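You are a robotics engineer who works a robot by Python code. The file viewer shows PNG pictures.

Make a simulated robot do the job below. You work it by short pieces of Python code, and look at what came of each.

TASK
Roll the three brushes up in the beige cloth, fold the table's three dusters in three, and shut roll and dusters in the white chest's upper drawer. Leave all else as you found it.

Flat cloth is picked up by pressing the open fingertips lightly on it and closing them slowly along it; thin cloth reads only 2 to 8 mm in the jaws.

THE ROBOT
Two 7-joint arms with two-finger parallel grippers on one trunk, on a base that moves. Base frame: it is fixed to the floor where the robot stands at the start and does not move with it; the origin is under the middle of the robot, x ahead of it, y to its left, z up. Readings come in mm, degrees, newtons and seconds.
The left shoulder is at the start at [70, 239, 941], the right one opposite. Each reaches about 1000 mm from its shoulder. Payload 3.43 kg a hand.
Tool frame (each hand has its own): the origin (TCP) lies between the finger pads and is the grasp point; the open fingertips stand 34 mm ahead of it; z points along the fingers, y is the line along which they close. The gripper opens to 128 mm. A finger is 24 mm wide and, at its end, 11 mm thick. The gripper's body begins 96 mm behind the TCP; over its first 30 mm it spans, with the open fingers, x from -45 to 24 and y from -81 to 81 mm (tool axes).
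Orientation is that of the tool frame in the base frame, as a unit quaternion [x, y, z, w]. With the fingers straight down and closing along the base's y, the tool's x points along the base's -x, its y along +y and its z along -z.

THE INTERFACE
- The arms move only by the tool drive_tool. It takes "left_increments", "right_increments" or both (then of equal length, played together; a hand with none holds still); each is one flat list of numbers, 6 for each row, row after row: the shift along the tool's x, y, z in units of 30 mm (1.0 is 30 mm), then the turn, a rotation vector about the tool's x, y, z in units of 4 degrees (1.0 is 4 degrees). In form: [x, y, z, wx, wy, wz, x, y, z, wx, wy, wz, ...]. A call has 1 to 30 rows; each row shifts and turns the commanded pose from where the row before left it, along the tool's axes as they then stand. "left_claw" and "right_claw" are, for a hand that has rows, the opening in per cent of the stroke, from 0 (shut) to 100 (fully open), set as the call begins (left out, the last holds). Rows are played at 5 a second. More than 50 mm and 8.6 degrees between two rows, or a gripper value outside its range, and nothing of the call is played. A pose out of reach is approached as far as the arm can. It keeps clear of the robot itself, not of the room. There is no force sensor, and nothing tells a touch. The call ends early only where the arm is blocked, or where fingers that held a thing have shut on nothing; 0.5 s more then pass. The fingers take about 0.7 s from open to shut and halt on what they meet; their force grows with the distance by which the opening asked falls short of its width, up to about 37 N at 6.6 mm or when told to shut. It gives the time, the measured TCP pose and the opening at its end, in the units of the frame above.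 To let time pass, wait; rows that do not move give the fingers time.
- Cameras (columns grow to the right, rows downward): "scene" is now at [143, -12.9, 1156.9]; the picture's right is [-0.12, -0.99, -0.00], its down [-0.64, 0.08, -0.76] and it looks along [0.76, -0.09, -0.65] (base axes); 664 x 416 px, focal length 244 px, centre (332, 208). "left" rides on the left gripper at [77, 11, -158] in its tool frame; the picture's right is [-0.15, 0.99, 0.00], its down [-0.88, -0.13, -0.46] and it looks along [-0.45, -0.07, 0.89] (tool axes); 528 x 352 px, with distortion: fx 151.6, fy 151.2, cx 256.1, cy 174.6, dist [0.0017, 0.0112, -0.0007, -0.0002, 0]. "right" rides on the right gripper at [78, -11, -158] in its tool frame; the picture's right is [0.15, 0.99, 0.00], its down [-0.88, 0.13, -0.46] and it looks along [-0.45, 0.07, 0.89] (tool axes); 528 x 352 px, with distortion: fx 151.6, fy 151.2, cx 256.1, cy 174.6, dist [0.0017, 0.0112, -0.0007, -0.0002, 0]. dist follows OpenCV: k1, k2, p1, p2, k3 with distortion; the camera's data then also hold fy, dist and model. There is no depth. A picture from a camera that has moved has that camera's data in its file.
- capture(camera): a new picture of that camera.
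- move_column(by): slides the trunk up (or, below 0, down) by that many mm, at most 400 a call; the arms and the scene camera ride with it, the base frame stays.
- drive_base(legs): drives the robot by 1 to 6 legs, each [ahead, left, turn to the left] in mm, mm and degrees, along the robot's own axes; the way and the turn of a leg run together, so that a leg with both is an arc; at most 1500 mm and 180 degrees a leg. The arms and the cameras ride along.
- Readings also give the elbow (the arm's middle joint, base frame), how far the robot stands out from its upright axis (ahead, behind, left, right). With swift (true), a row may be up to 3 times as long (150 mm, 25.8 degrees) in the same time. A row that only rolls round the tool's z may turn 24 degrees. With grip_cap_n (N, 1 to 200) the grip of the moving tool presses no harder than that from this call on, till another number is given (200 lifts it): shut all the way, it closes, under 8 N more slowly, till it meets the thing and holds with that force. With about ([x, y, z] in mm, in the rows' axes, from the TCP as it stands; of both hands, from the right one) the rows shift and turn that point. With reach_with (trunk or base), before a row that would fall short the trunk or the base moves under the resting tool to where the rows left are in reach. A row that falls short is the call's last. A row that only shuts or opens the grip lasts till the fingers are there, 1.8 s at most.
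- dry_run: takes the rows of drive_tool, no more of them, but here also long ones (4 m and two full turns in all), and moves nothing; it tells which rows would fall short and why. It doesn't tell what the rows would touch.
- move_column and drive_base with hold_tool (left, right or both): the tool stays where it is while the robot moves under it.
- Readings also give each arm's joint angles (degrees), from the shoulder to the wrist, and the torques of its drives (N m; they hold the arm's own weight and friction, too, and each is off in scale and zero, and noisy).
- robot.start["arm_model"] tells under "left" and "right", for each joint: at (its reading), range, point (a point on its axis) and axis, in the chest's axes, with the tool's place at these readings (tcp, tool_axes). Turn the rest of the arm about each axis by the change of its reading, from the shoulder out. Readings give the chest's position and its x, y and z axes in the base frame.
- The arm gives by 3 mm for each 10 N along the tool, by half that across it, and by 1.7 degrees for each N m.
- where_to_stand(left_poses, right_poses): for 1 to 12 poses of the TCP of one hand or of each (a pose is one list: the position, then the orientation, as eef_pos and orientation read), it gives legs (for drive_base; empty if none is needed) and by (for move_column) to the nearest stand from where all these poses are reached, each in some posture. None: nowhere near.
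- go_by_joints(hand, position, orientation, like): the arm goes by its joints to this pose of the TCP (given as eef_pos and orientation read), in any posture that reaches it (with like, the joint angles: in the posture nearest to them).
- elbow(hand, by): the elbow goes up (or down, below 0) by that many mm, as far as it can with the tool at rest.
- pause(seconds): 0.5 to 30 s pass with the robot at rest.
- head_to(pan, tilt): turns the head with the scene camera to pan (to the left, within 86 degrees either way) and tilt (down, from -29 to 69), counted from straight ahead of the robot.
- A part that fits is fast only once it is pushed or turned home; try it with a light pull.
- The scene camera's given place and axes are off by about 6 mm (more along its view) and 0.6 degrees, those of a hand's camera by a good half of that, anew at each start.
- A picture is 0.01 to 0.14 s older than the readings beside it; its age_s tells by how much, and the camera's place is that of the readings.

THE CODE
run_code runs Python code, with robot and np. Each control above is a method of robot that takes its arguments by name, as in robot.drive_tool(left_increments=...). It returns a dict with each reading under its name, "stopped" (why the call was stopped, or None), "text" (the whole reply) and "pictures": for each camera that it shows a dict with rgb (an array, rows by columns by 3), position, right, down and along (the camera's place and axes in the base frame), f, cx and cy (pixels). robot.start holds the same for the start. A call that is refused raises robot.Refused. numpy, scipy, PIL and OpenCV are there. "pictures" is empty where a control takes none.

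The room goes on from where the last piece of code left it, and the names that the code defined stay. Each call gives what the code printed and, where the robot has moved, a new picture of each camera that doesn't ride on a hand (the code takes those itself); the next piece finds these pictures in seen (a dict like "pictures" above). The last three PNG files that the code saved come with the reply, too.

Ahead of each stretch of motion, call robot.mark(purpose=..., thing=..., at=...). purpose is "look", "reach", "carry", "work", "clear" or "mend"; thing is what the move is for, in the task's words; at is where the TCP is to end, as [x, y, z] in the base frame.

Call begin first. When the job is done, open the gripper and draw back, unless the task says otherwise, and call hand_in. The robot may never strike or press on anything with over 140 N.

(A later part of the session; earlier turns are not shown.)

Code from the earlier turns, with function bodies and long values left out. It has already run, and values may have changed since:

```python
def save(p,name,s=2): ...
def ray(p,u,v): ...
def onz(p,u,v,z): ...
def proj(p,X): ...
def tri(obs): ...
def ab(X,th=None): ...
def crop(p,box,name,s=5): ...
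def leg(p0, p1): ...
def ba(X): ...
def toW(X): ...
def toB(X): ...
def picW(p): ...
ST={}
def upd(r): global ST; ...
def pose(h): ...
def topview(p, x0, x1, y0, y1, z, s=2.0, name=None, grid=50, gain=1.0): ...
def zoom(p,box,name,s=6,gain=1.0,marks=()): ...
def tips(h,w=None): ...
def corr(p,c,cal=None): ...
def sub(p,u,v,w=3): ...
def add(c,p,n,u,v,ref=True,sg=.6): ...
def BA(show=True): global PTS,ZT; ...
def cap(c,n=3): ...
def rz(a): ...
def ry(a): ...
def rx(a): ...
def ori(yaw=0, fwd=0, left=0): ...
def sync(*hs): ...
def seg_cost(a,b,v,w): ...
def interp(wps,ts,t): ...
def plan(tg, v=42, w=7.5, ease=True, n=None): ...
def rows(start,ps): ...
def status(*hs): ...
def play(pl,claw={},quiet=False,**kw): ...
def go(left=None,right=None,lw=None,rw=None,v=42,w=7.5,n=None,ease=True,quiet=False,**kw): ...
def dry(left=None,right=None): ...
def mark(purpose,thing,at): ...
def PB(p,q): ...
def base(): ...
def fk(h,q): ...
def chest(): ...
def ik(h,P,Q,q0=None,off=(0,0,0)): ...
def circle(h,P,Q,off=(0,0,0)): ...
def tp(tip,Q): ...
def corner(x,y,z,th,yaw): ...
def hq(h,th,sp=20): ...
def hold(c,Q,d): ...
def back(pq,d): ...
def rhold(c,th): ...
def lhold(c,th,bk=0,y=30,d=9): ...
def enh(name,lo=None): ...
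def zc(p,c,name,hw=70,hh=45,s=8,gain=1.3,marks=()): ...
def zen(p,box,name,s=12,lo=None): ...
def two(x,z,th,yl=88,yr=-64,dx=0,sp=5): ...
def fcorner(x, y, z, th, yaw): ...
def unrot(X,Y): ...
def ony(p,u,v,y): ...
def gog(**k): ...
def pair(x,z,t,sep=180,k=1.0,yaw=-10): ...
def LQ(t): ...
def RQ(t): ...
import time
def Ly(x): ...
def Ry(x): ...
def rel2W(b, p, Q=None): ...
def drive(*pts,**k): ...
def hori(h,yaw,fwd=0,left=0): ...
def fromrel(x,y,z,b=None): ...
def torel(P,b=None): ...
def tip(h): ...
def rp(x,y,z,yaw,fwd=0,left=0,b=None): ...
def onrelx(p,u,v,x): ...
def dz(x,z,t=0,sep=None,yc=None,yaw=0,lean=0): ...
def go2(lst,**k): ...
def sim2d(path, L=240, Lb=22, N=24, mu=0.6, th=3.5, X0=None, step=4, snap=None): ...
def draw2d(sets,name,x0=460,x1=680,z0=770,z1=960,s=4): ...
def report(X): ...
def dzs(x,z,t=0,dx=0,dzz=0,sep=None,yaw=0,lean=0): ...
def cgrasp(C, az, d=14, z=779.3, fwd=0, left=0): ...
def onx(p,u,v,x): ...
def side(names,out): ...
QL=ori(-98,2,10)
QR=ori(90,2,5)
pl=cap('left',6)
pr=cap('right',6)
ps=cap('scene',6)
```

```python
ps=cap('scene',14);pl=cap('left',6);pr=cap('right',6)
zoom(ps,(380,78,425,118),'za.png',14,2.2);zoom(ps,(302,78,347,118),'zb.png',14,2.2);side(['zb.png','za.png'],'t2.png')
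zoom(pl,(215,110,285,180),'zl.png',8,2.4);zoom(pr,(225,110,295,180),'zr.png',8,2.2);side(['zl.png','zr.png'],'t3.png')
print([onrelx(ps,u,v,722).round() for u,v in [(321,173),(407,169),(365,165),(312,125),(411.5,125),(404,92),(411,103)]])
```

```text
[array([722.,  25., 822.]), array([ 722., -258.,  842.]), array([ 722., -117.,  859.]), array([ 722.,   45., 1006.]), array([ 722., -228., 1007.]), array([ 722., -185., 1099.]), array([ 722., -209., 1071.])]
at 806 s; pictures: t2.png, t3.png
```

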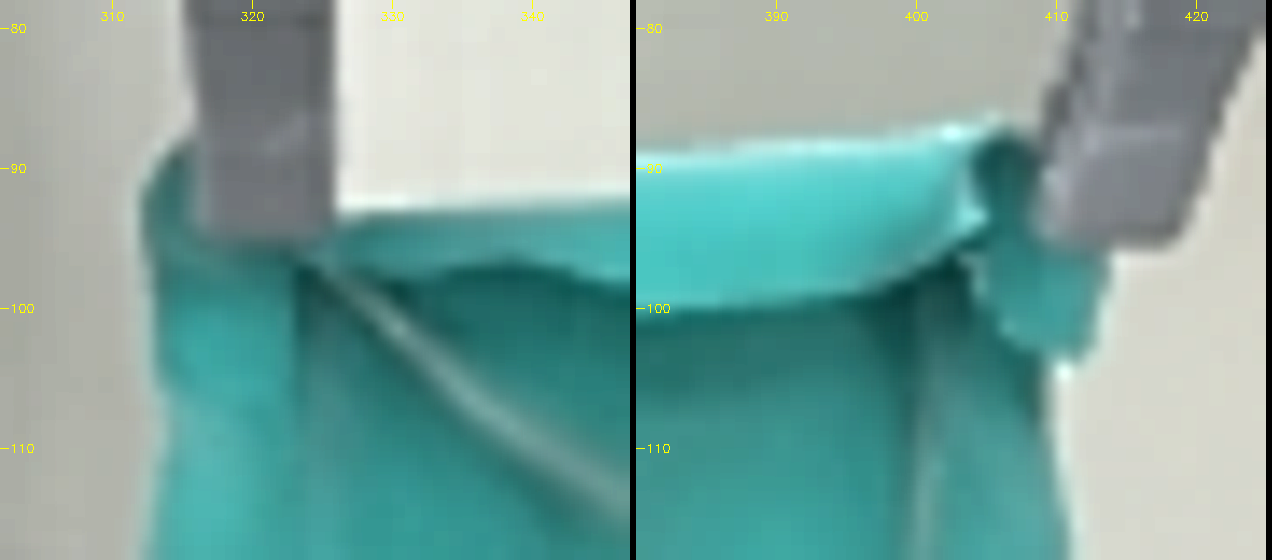

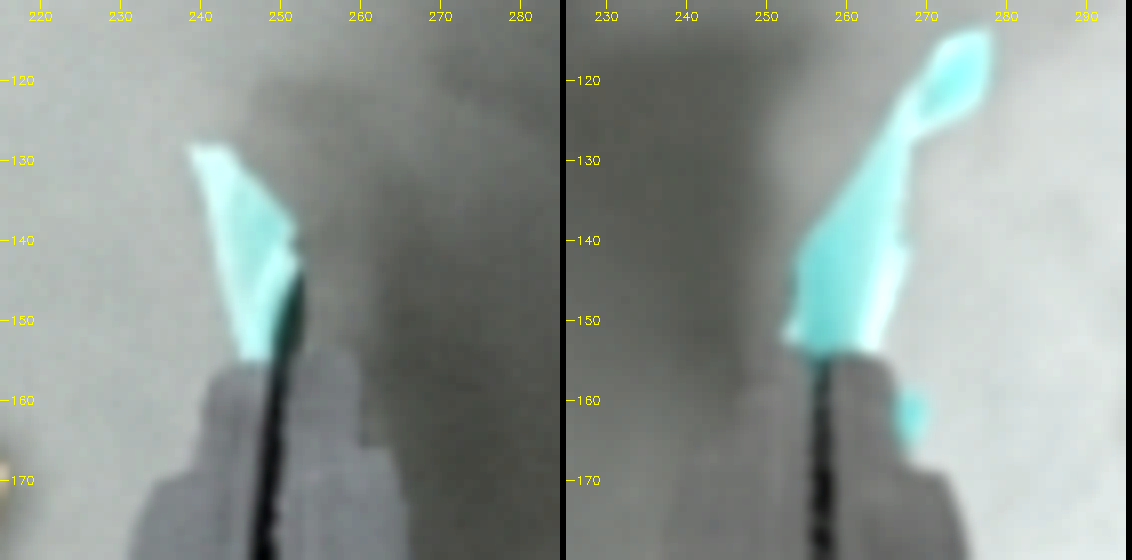

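```python
mark('carry','teal duster',[620,-755,1144])
go(left=[rp(720,18,1122,-90,10)],right=[rp(720,-203,1100,90,10)],v=20,quiet=True)
drive([-40,-250,0],[-90,-663,0])
status();time.sleep(1)
ps=cap('scene',6);pl=cap('left',4);pr=cap('right',4)
zc(ps,fromrel(720,-95,960),'zs.png',hw=75,hh=65,s=7,gain=1.8)
save(pl,'l.png');save(pr,'r.png');print(tip('left'),tip('right'))
```

```text
base [ -88.2 -664.2    0.1] None
left P [ 628.1 -644.5 1156.4] err [0. 0. 0.] ang 0.0 w 1.9 q [ 116   10 -106   71  109  -83  -33] elb [ 371. -378. 1386.]
right P [ 629.2 -865.7 1133.2] err [0. 0. 0.] ang 0.0 w 1.6 q [ 113   32 -103   83  101  -85  -41] elb [  340. -1100.  1350.]
[ 633.9 -644.4 1122.9] [ 635.1 -865.5 1099.7]
at 814 s; pictures: scene, zs.png, l.png, r.png
```

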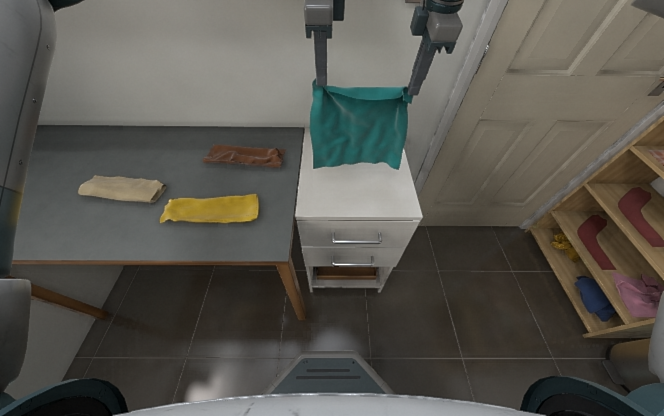

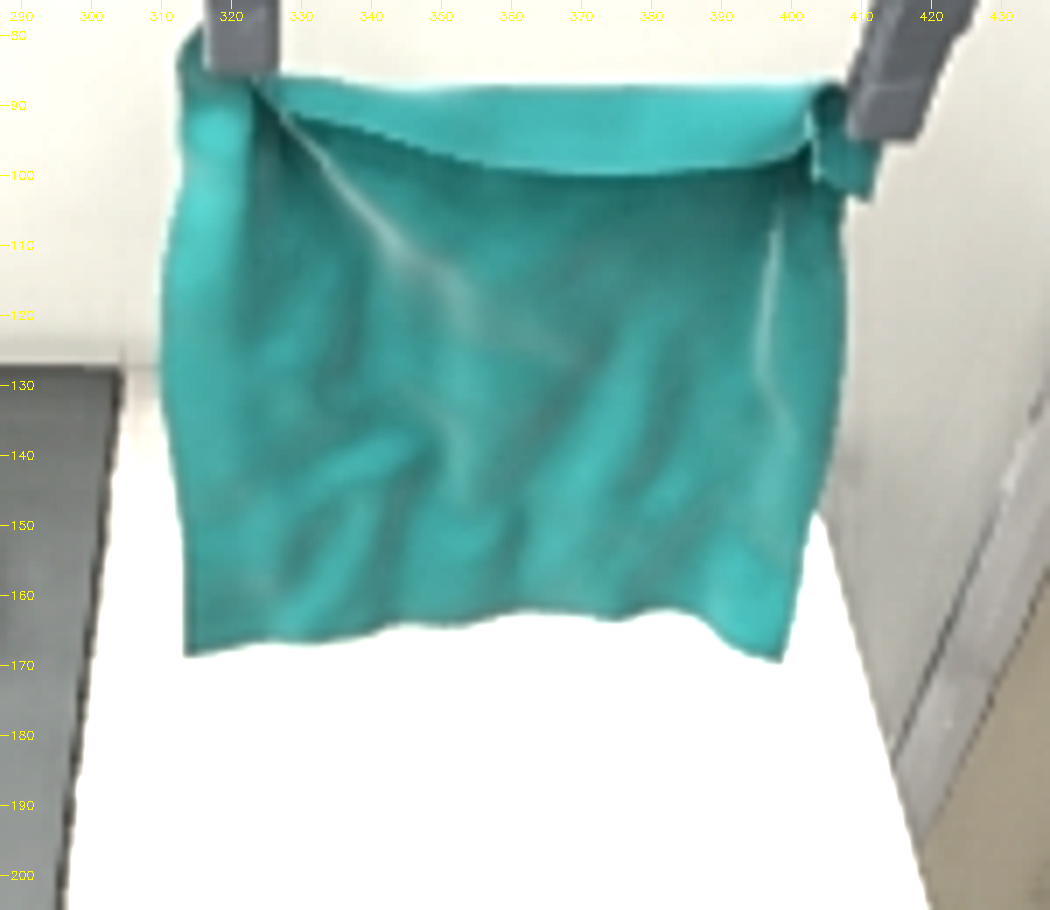

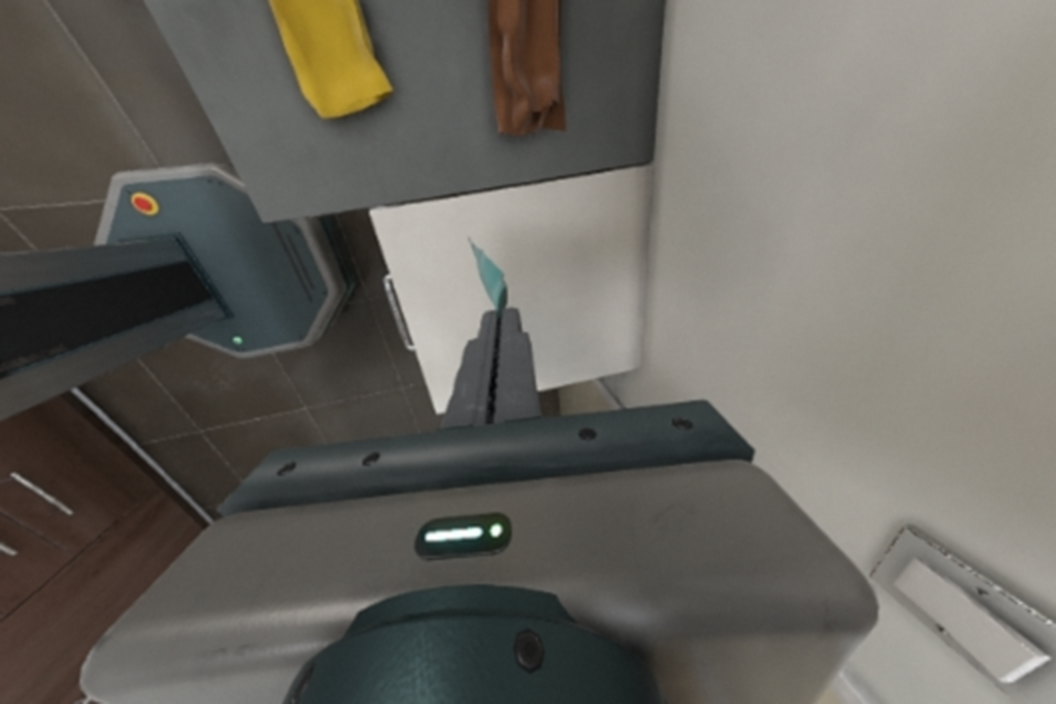

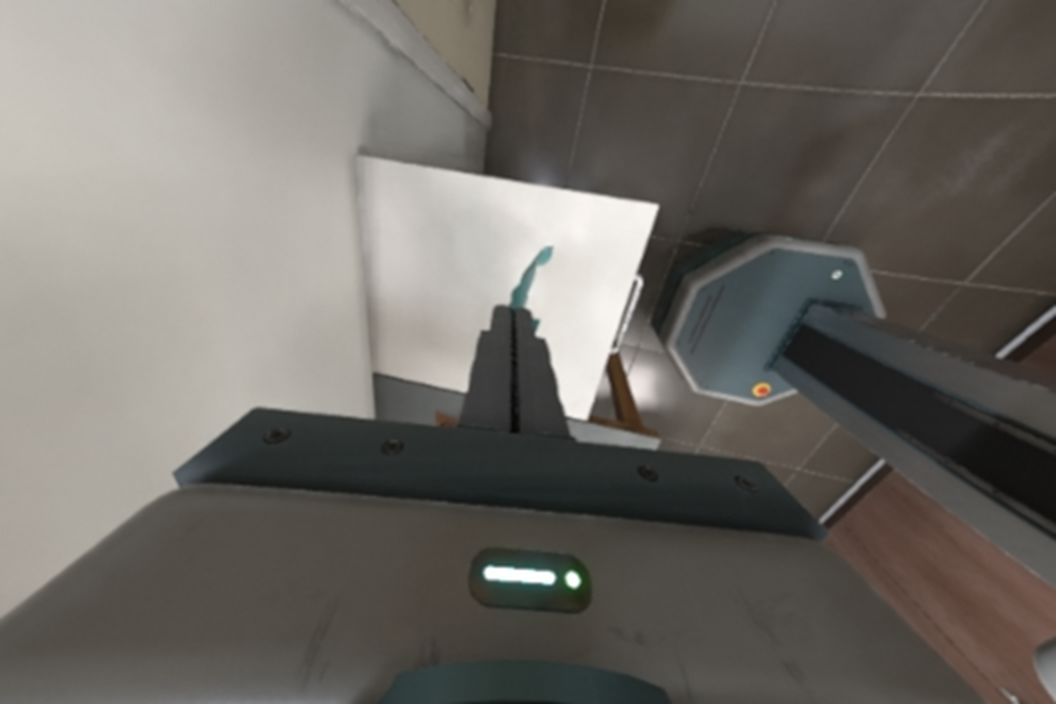

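```python
chestv=dict(s=ps,l=pl,r=pr)
zoom(ps,(288,205,432,300),'zs.png',8,1.1)
zoom(pl,(175,95,245,215),'zl.png',7,1.1);zoom(pr,(280,90,345,220),'zr.png',7,1.1);side(['zl.png','zr.png'],'t3.png')
print('BL',tri([(ps,313.5,169),(pl,234.5,118)]),'BR',tri([(ps,398.5,169.5),(pr,276,123)]))
```

```text
BL (array([ 629.1, -608.8,  846.7]), [array([-0.5,  0.1]), array([0.2, 0.6])]) BR (array([ 624.8, -884.5,  851.9]), [array([-0., -0.]), array([ 0.1, -0.1])])
at 814 s; pictures: zs.png, t3.png
```

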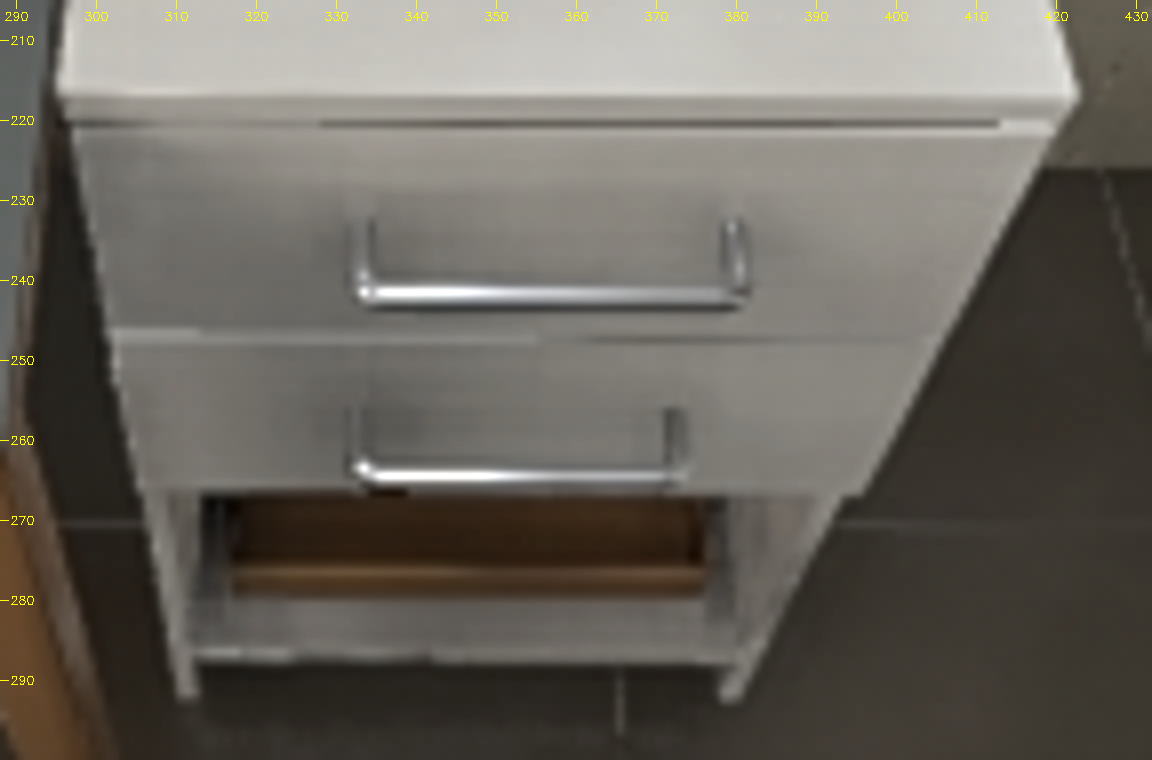

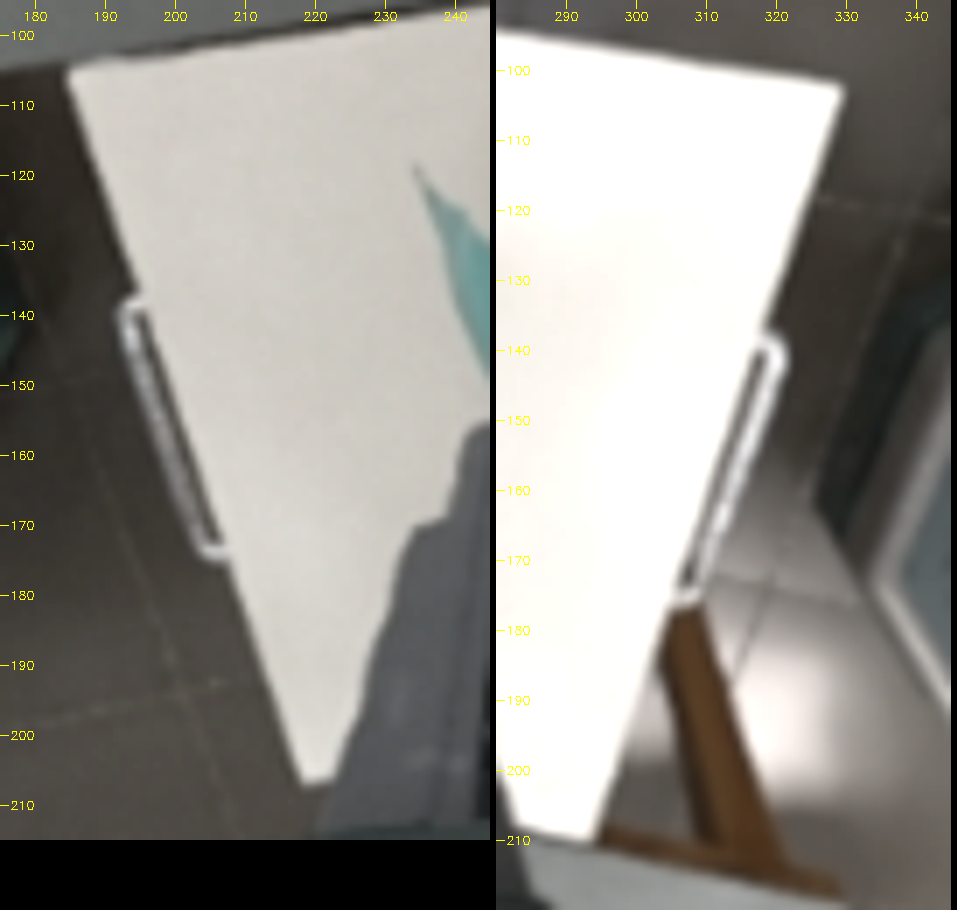

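```python
for n,o in dict(TL=[(ps,295.3,216.7),(pl,184.7,105),(pr,293.5,210.3)],TR=[(ps,422.7,217.3),(pl,218.3,207.3),(pr,329.5,102.3)],
  HL=[(ps,333.6,242),(pl,192.3,138.8),(pr,308.3,175.8)],HR=[(ps,380.5,242.2),(pl,204,174),(pr,321,139.3)]).items():
    X,e=tri(o);print(n,X.round(1),np.round(e,1).tolist())
for x in (486,490,494):print(x,[onx(ps,u,v,x).round() for u,v in [(297,220.5),(302,247),(305,266.5),(333.5,233),(379.5,233),(419.5,221)]])
print([onrelx(ps,u,v,720).round() for u,v in [(345,165),(365,162.5),(383,162),(365,87),(365,100)]])
```

```text
TL [ 488.5 -555.2  777.2] [[-0.5, 0.2], [0.1, 0.7], [-0.3, 0.1]]
TR [ 489.4 -954.9  776.8] [[-0.2, 0.1], [0.1, 0.2], [-0.0, 0.1]]
HL [ 452.5 -675.4  681. ] [[-0.6, 0.4], [0.1, 0.8], [-0.4, 0.1]]
HR [ 452.4 -832.9  681.6] [[-0.5, 0.4], [0.2, 0.6], [-0.3, 0.2]]
486 [array([ 486., -561.,  761.]), array([ 486., -561.,  584.]), array([ 486., -558.,  407.]), array([ 486., -677.,  686.]), array([ 486., -834.,  688.]), array([ 486., -949.,  762.])]
490 [array([ 490., -560.,  755.]), array([ 490., -560.,  577.]), array([ 490., -557.,  398.]), array([ 490., -677.,  680.]), array([ 490., -836.,  681.]), array([ 490., -952.,  756.])]
494 [array([ 494., -559.,  749.]), array([ 494., -559.,  569.]), array([ 494., -556.,  389.]), array([ 494., -677.,  673.]), array([ 494., -837.,  675.]), array([ 494., -954.,  750.])]
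[array([720., -49., 863.]), array([ 720., -112.,  874.]), array([ 720., -168.,  877.]), array([ 720.,  -84., 1113.]), array([ 720.,  -87., 1081.])]
at 814 s; pictures: none, as the robot has not moved
```

```python
YC=-757;SEP=221
mark('work','teal duster: fold in three',[505,YC,996])
go2([dzs(655,1064,10,0,-12),dzs(645,1042,10,0,-12),dzs(595,1026,6,0,-12),dzs(505,962,0,0,-12)],v=17)
ps=cap('scene',5);pl=cap('left',5);pr=cap('right',5)
zc(ps,[540,YC,850],'zs.png',hw=75,hh=50,s=7,gain=1.5)
topview(pl,470,690,-760,-570,780,s=3,name='tl.png',gain=1.5,grid=20)
topview(pr,470,690,-950,-760,780,s=3,name='tr.png',gain=1.3,grid=20);side(['tl.png','tr.png'],'t2.png')
```

```text
left P [ 504.5 -646.2 1008.1] err [-0.5  0.3  0.1] ang 0.2 w 1.9 q [ 108   15 -110   96  106  -74  -15] elb [ 384. -338. 1331.]
right P [ 505.  -867.4  984.2] err [0.  0.1 0.2] ang 0.4 w 1.8 q [ 104   40 -108  106   98  -79  -26] elb [  328. -1149.  1285.]
at 818 s; pictures: scene, zs.png, t2.png
```

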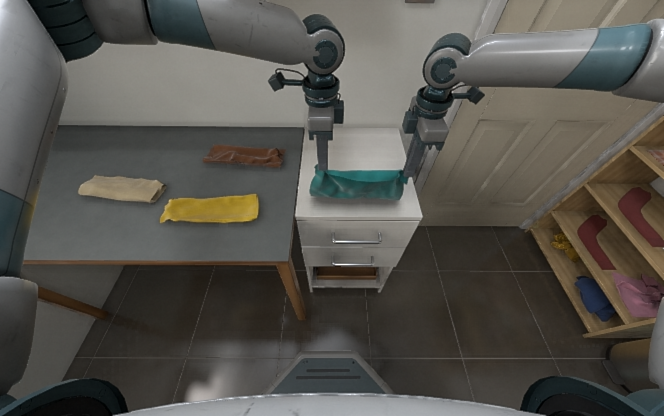

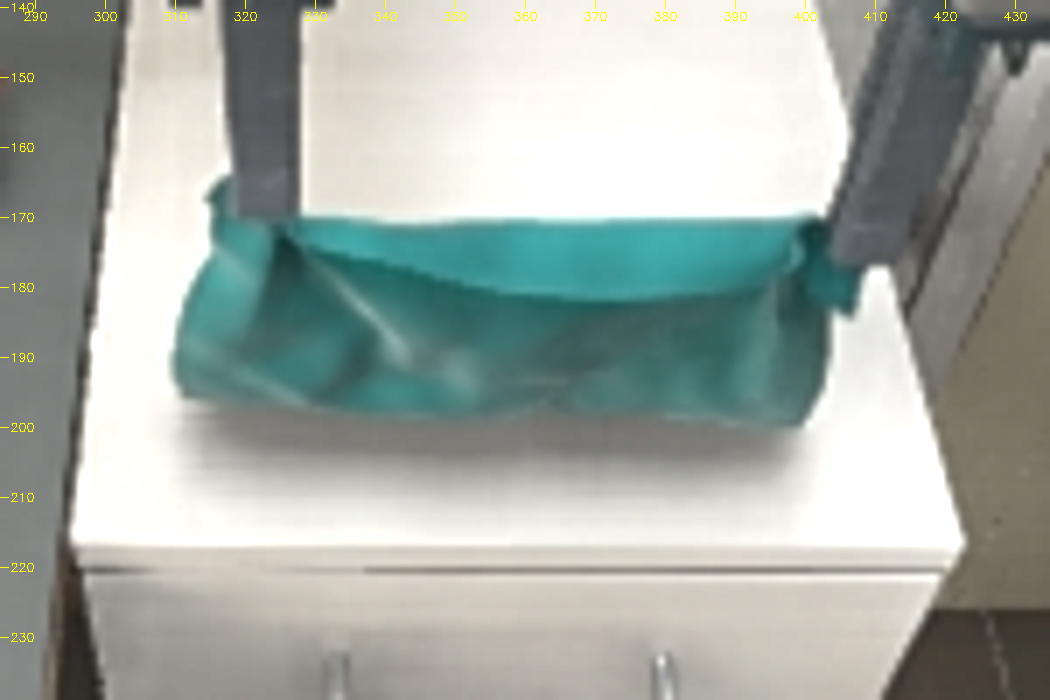

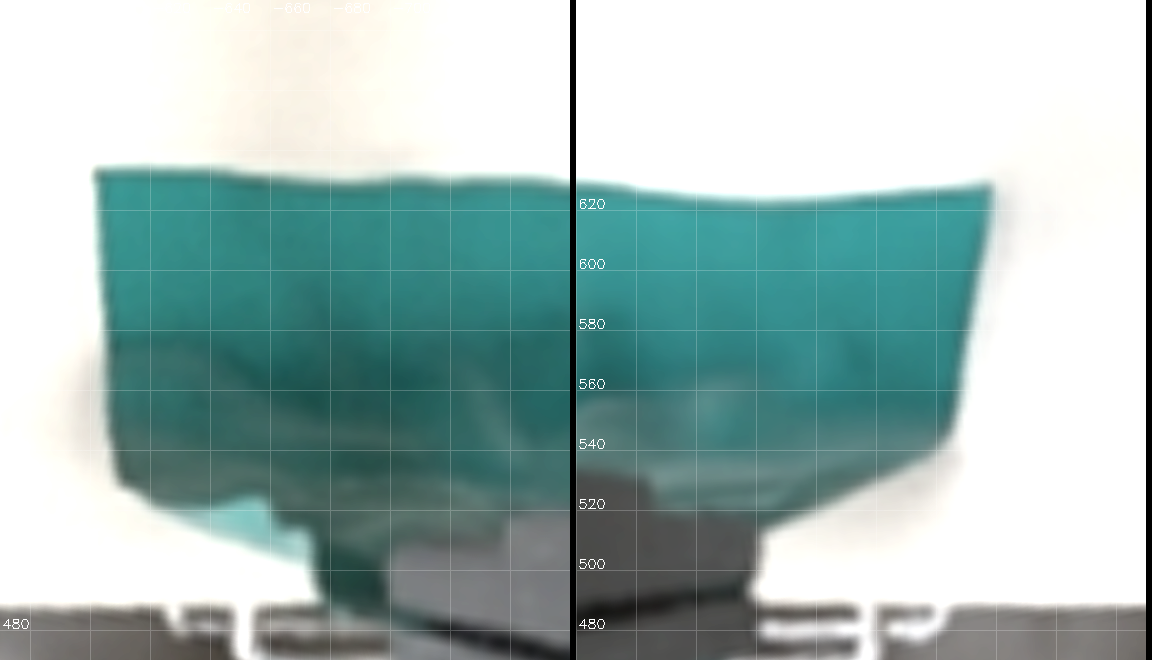

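```python
go2([dzs(540,946,2,-1,-12),dzs(638,861,10,-3,-12)],v=17)
ps=cap('scene',5);pl=cap('left',5);pr=cap('right',5)
zc(ps,[580,YC,820],'zs.png',hw=65,hh=40,s=8,gain=1.2)
topview(pl,490,690,-760,-570,784,s=3,name='tl.png',gain=1.1,grid=20)
topview(pr,490,690,-950,-760,784,s=3,name='tr.png',gain=0.95,grid=20);side(['tl.png','tr.png'],'t2.png')
```

```text
left P [ 635.2 -646.3  906.3] err [ 0.1  0.2 -0.2] ang 0.1 w 1.9 q [  97    9 -114   75   93  -65  -25] elb [ 407. -381. 1252.]
right P [ 628.6 -867.3  882.4] err [-0.5  0.2 -0.1] ang 0.4 w 1.6 q [  93   32 -110   86   85  -66  -34] elb [  365. -1103.  1223.]
at 822 s; pictures: scene, zs.png, t2.png
```

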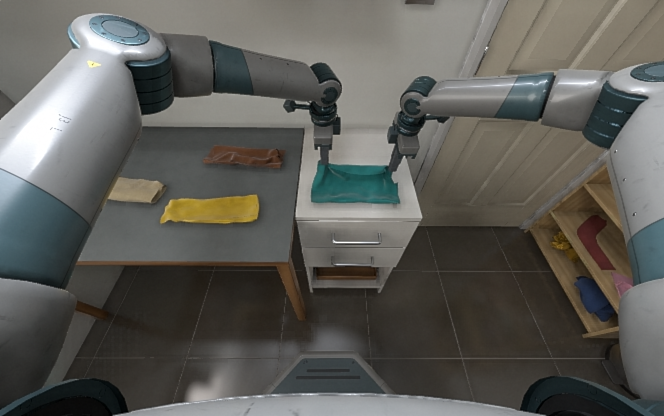

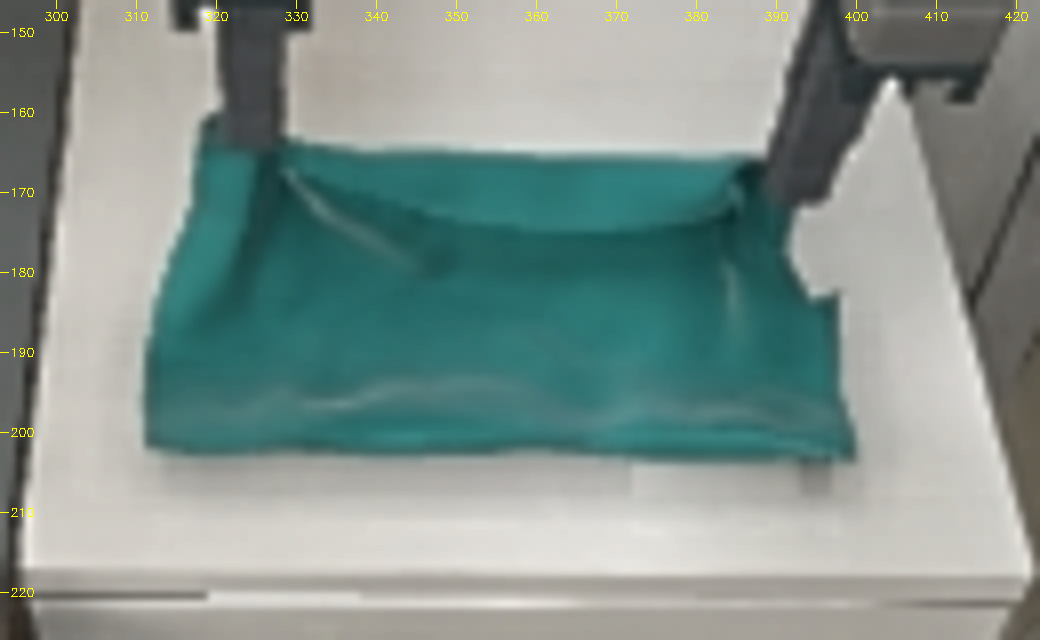

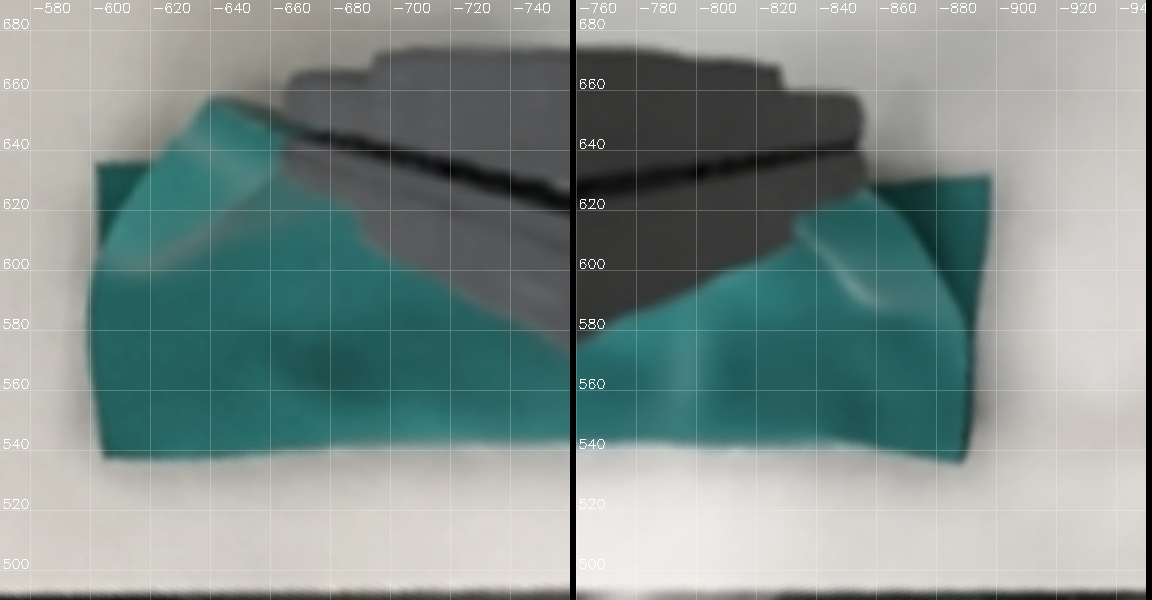

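```python
yl,yr=YC+110.5,YC-110.5
go(left=[tp([624,yl,844],ori(-90,3)),tp([590,yl,816],ori(-90,-8)),tp([568,yl,806],ori(-90,-15))],
   right=[tp([622,yr,828],ori(90,3)),tp([596,yr,809],ori(90,-8)),tp([580,yr,803],ori(90,-15))],v=13,w=6)
ps=cap('scene',5);pl=cap('left',5);pr=cap('right',5)
zc(ps,[580,YC,810],'zs.png',hw=62,hh=32,s=9,gain=1.2)
topview(pl,500,680,-760,-570,788,s=3,name='tl.png',gain=1.1,grid=20)
topview(pr,500,680,-950,-760,788,s=3,name='tr.png',gain=0.95,grid=20);side(['tl.png','tr.png'],'t2.png')
```

```text
left P [ 577.  -646.6  838.7] err [ 0.2 -0.1 -0.1] ang 0.1 w 1.9 q [  87    5 -111   58  111  -80  -41] elb [ 410. -415. 1178.]
right P [ 588.  -867.1  835.5] err [-0.8  0.4 -0.3] ang 0.3 w 1.8 q [  87   25 -109   67  106  -82  -51] elb [  386. -1053.  1180.]
at 824 s; pictures: scene, zs.png, t2.png
```

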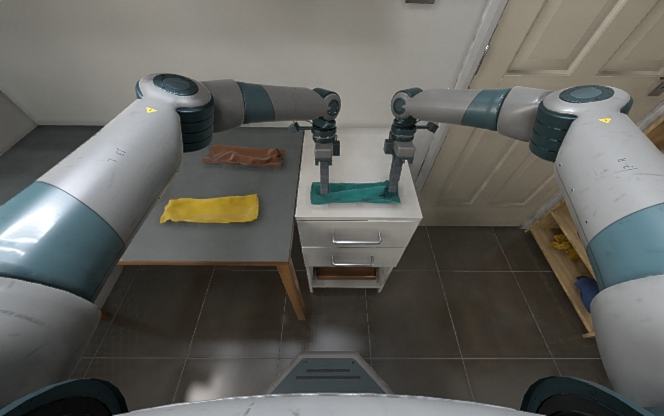

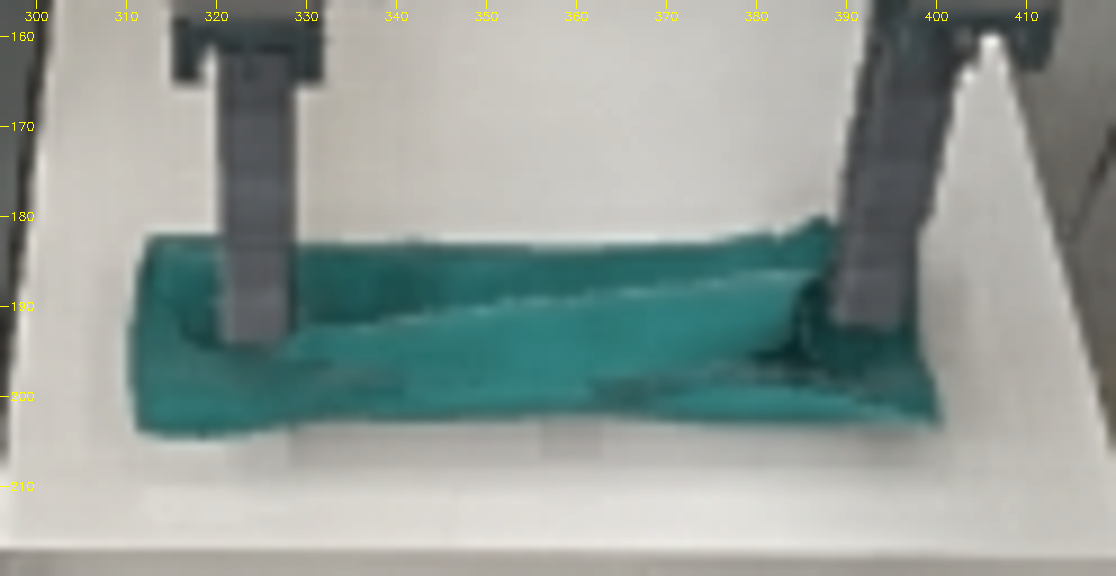

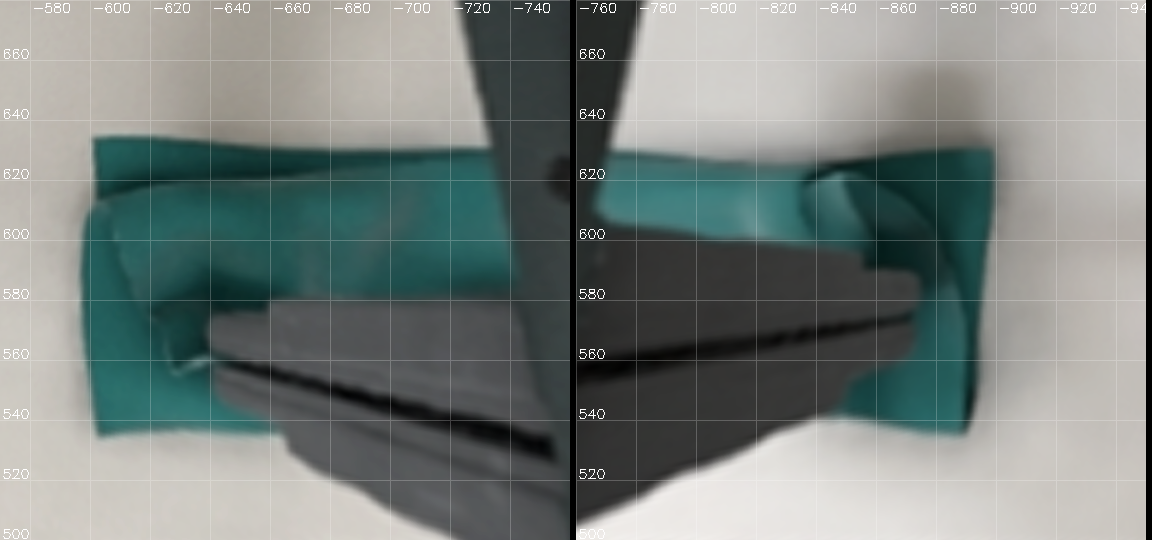

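```python
mark('clear','teal duster',[510,YC,900])
gog(left=[tp([573,yl+3,805],ori(-90,-15)),tp([566,yl+25,805],ori(-90,-14)),tp([555,yl+48,815],ori(-90,-10)),tp([505,yl+15,865],ori(-90,2))],
    right=[tp([580,yr-3,802],ori(90,-15)),tp([570,yr-20,803],ori(90,-14)),tp([556,yr-42,815],ori(90,-10)),tp([505,yr-8,865],ori(90,2))],lw=28,rw=28,v=18,quiet=True)
ps=cap('scene',8);pl=cap('left',8);pr=cap('right',8)
zc(ps,[580,YC,800],'zs.png',hw=62,hh=28,s=9,gain=1.2)
topview(pl,510,660,-755,-585,788,s=4,name='tl.png',gain=1.15,grid=20)
topview(pr,510,660,-925,-755,788,s=4,name='tr.png',gain=1.0,grid=20);side(['tl.png','tr.png'],'t2.png')
```

```text
at 827 s; pictures: scene, zs.png, t2.png
```

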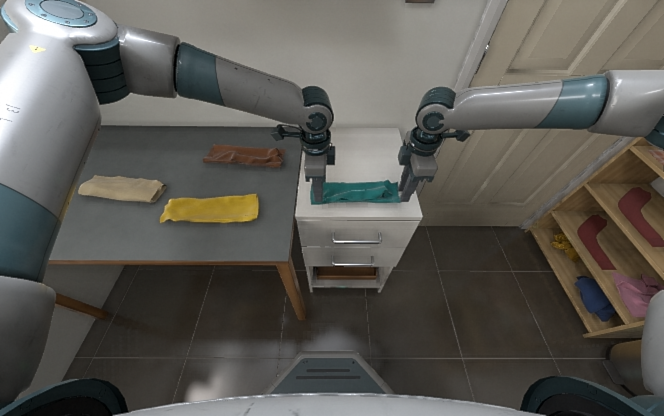

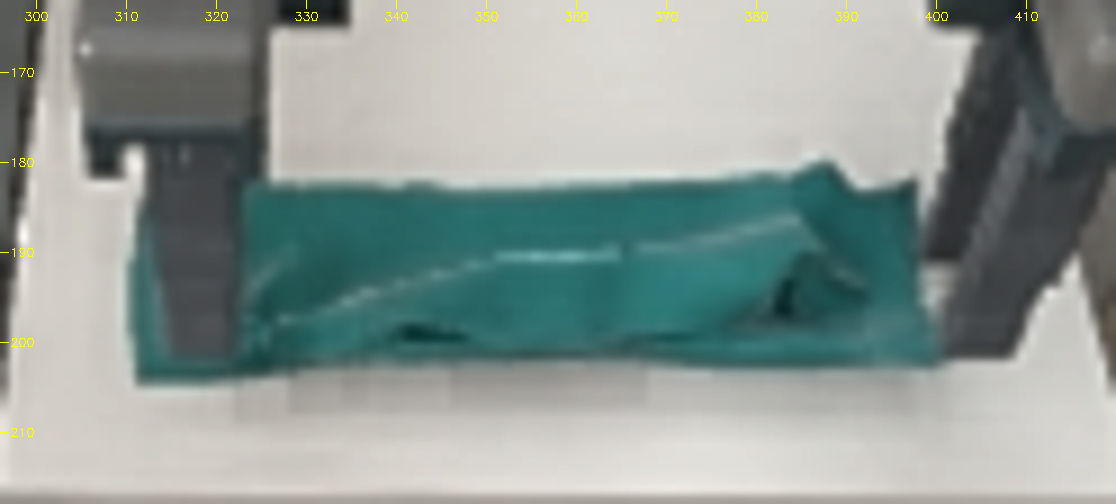

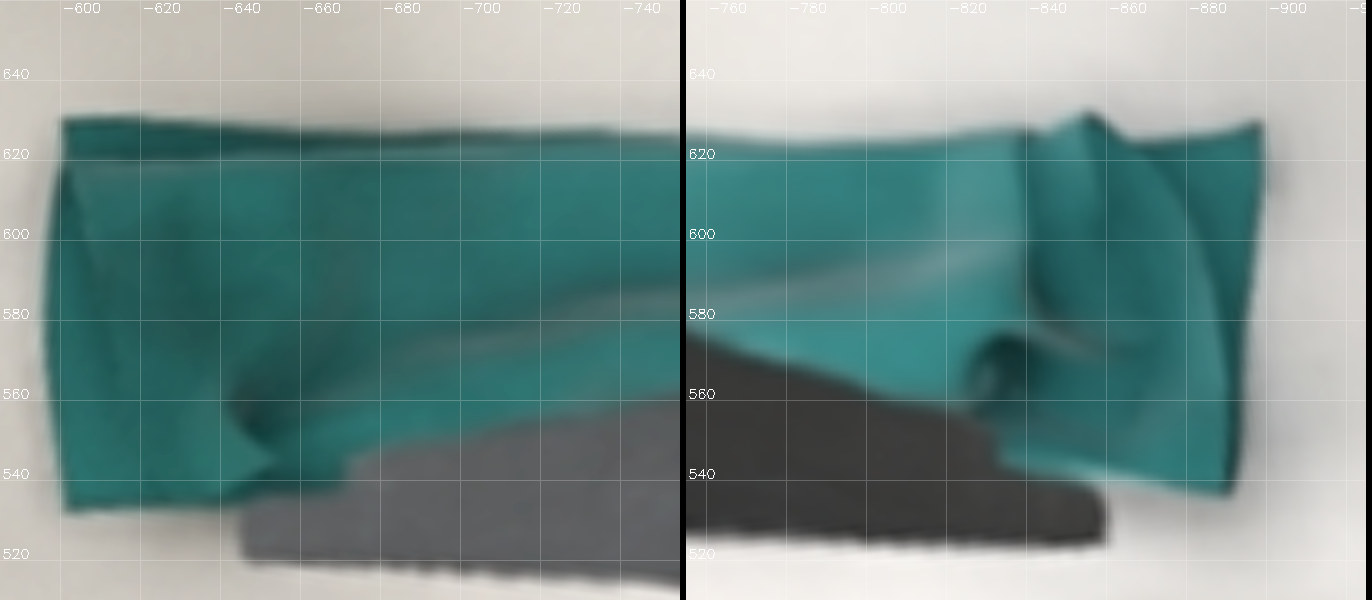

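```python
zc(pr,[595,-860,795],'zr.png',hw=42,hh=34,s=12,gain=1.3)
zoom(ps,(372,172,404,206),'zs.png',25,1.5)
for n,X in dict(tip=[632,-854,788],a=[627,-838,788],b=[585,-840,788],c=[570,-858,788],e=[605,-858,788]).items():
    u,v=proj(pr,X);print(n,round(u,1),round(v,1),[(z,onz(pr,u,v,z)[:2].round().tolist(),proj(ps,onz(pr,u,v,z)).round(1).tolist()) for z in (788,798,808,818)])
```

```text
tip 184.6 146.3 [(788, [632.0, -854.0], [385.1, 181.3]), (798, [627.0, -858.0], [386.9, 180.3]), (808, [623.0, -861.0], [388.7, 179.3]), (818, [618.0, -865.0], [390.6, 178.2])]
a 188.0 155.0 [(788, [627.0, -838.0], [380.6, 182.4]), (798, [623.0, -842.0], [382.5, 181.3]), (808, [618.0, -847.0], [384.5, 180.3]), (818, [614.0, -851.0], [386.5, 179.1])]
b 210.8 157.4 [(788, [585.0, -840.0], [382.7, 191.6]), (798, [582.0, -844.0], [384.6, 190.3]), (808, [579.0, -848.0], [386.6, 189.0]), (818, [576.0, -853.0], [388.6, 187.6])]
c 219.3 149.3 [(788, [570.0, -858.0], [388.8, 195.1]), (798, [568.0, -862.0], [390.5, 193.7]), (808, [565.0, -865.0], [392.4, 192.2]), (818, [563.0, -869.0], [394.2, 190.7])]
e 199.7 146.4 [(788, [605.0, -858.0], [387.3, 187.2]), (798, [601.0, -862.0], [389.1, 186.0]), (808, [598.0, -865.0], [390.9, 184.8]), (818, [594.0, -869.0], [392.8, 183.5])]
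at 827 s; pictures: zr.png, zs.png
```

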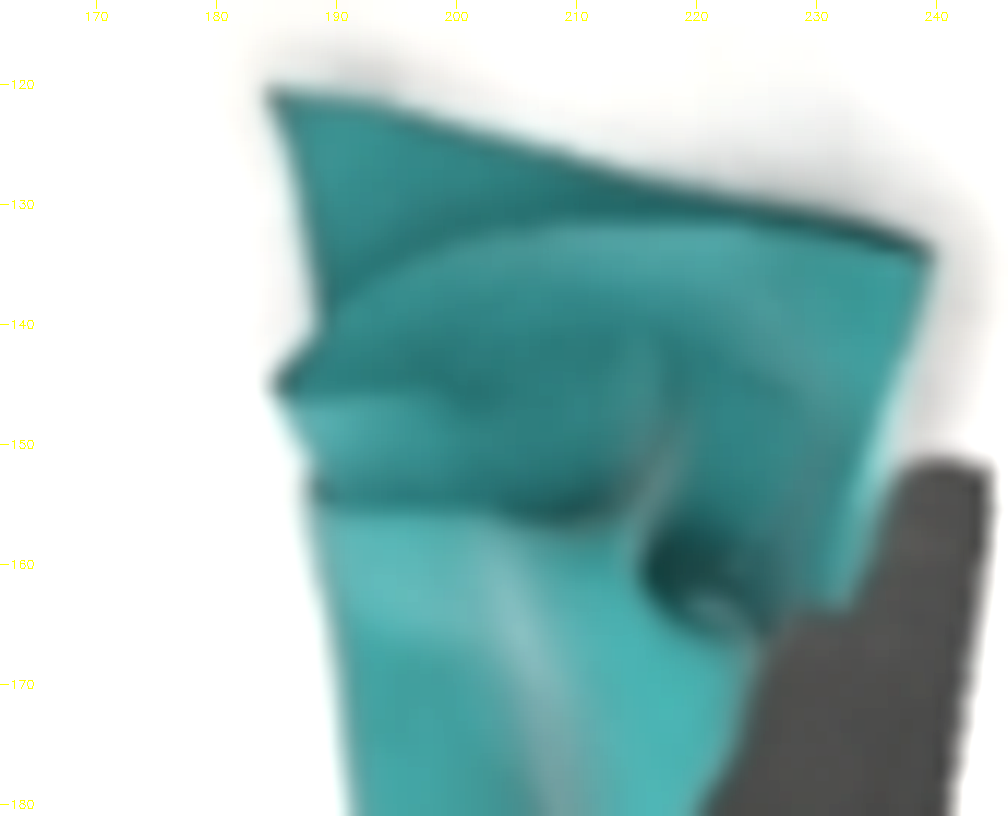

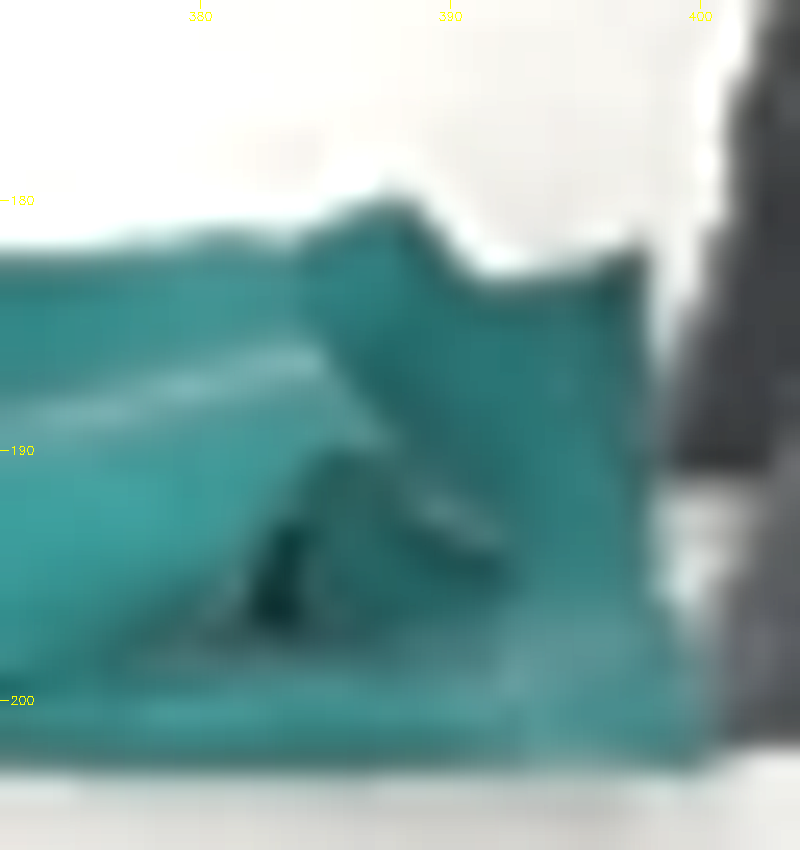

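```python
mark('work','teal duster: straighten the far crease',[615,-858,820])
QL=ori(-90,0,0);QR=ori(90,0,0)
go(left=[tp([590,-626,840],QL),tp([609,-624,815],QL),tp([609,-624,783],QL)],right=[tp([595,-862,845],QR),tp([617,-861,820],QR),tp([617,-861,784.5],QR)],lw=40,rw=36,v=24,quiet=True)
gog(left=[tp([606,-624,783],QL)],right=[tp([617,-861,784.5],QR)],lw=0,rw=0,n=6,ease=False,grip_cap_n=14)
pl=cap('left',4);pr=cap('right',4)
a=topview(pl,530,660,-700,-585,788,s=4,name='tl.png',gain=1.15,grid=20);b=topview(pr,530,660,-925,-810,788,s=4,name='tr.png',gain=1.1,grid=20)
side(['tl.png','tr.png'],'t1.png')
if min(ST['left_grip_width'],ST['right_grip_width'])>0.8:
    gog(left=[tp([609,-624,790],QL),tp([613,-624,791],QL)],right=[tp([616,-867,794],QR),tp([614,-884,793],QR)],v=7)
pl=cap('left',4);pr=cap('right',4);ps=cap('scene',6)
a=topview(pl,530,660,-700,-585,788,s=4,name='tl.png',gain=1.15,grid=20);b=topview(pr,530,660,-925,-810,788,s=4,name='tr.png',gain=1.1,grid=20)
side(['tl.png','tr.png'],'t2.png')
zc(ps,[580,YC,800],'zs.png',hw=62,hh=28,s=9,gain=1.2)
```

```text
left P [ 606.4 -624.5  817.1] err [ 0.4 -0.5  0.1] ang 0.3 w 2.1 q [  89    9 -115   69   99  -66  -32] elb [ 409. -381. 1190.]
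right P [ 616.3 -861.2  818.5] err [-0.7 -0.2  0. ] ang 0.4 w 2.2 q [  87   28 -110   76   93  -69  -42] elb [  378. -1073.  1180.]
left P [ 613.1 -625.1  824.7] err [ 0.1 -1.1 -0.3] ang 0.3 w 2.1 q [  89    9 -115   67   99  -67  -34] elb [ 409. -383. 1192.]
right P [ 612.9 -883.7  827. ] err [-1.1  0.3  0. ] ang 0.4 w 2.2 q [  88   31 -110   77   93  -69  -43] elb [  370. -1092.  1185.]
at 835 s; pictures: scene, t1.png, t2.png, zs.png
```

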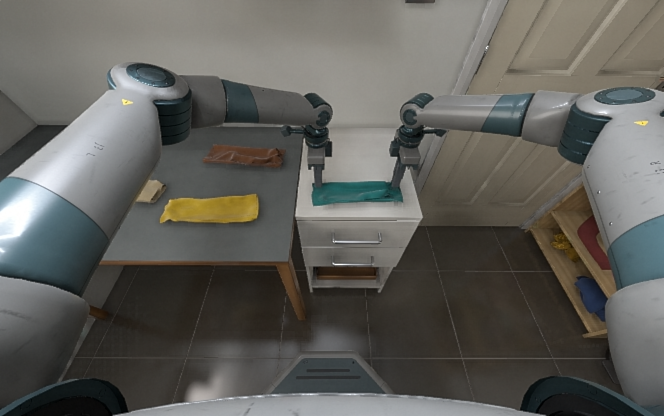

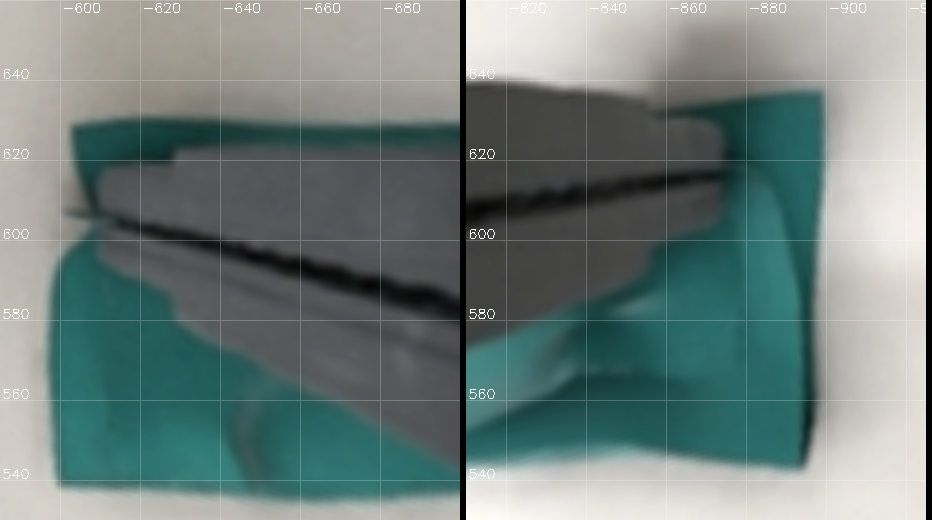

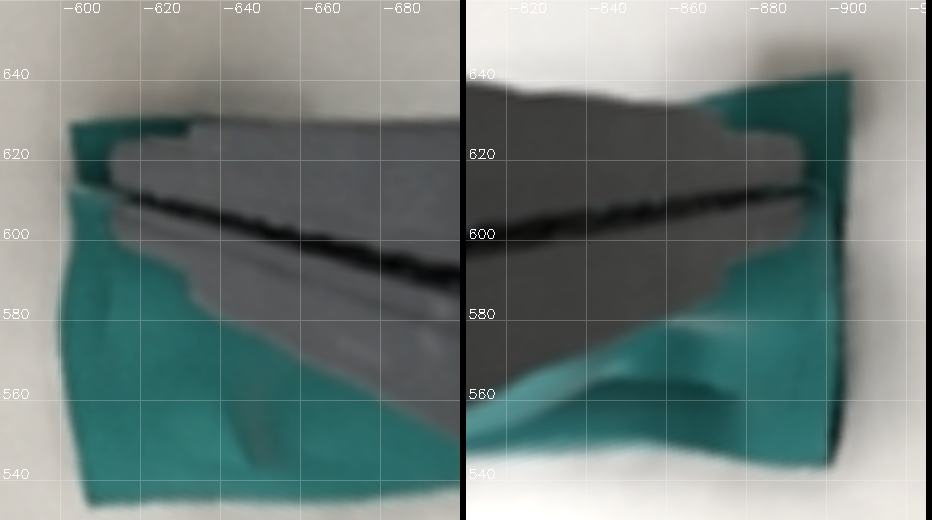

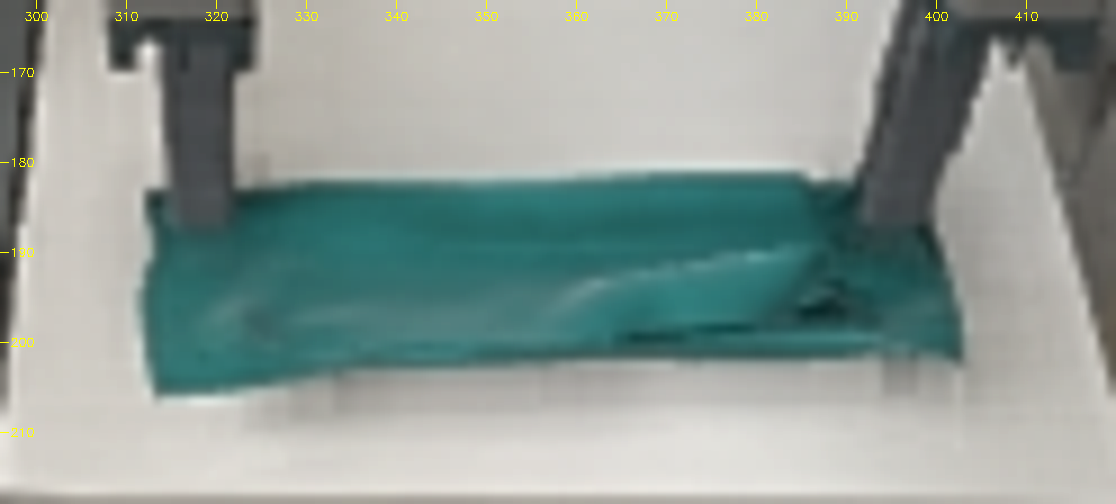

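```python
mark('clear','teal duster',[490,YC,900])
gog(left=[tp([616,-623,791],QL),tp([618,-620,815],QL),tp([570,-622,850],QL),tp([490,-630,865],ori(-90,2))],
    right=[tp([620,-885,792],QR),tp([622,-888,816],QR),tp([570,-885,850],QR),tp([490,-878,865],ori(90,2))],lw=26,rw=26,v=26,quiet=True,grip_cap_n=30)
ps=cap('scene',8);pl=cap('left',8);pr=cap('right',8)
zc(ps,[580,YC,800],'zs.png',hw=62,hh=28,s=9,gain=1.2)
topview(pl,510,660,-755,-585,788,s=4,name='tl.png',gain=1.15,grid=20)
topview(pr,510,660,-925,-755,788,s=4,name='tr.png',gain=1.0,grid=20);side(['tl.png','tr.png'],'t2.png')
save(pr,'r.png')
```

```text
at 837 s; pictures: scene, zs.png, t2.png, r.png
```

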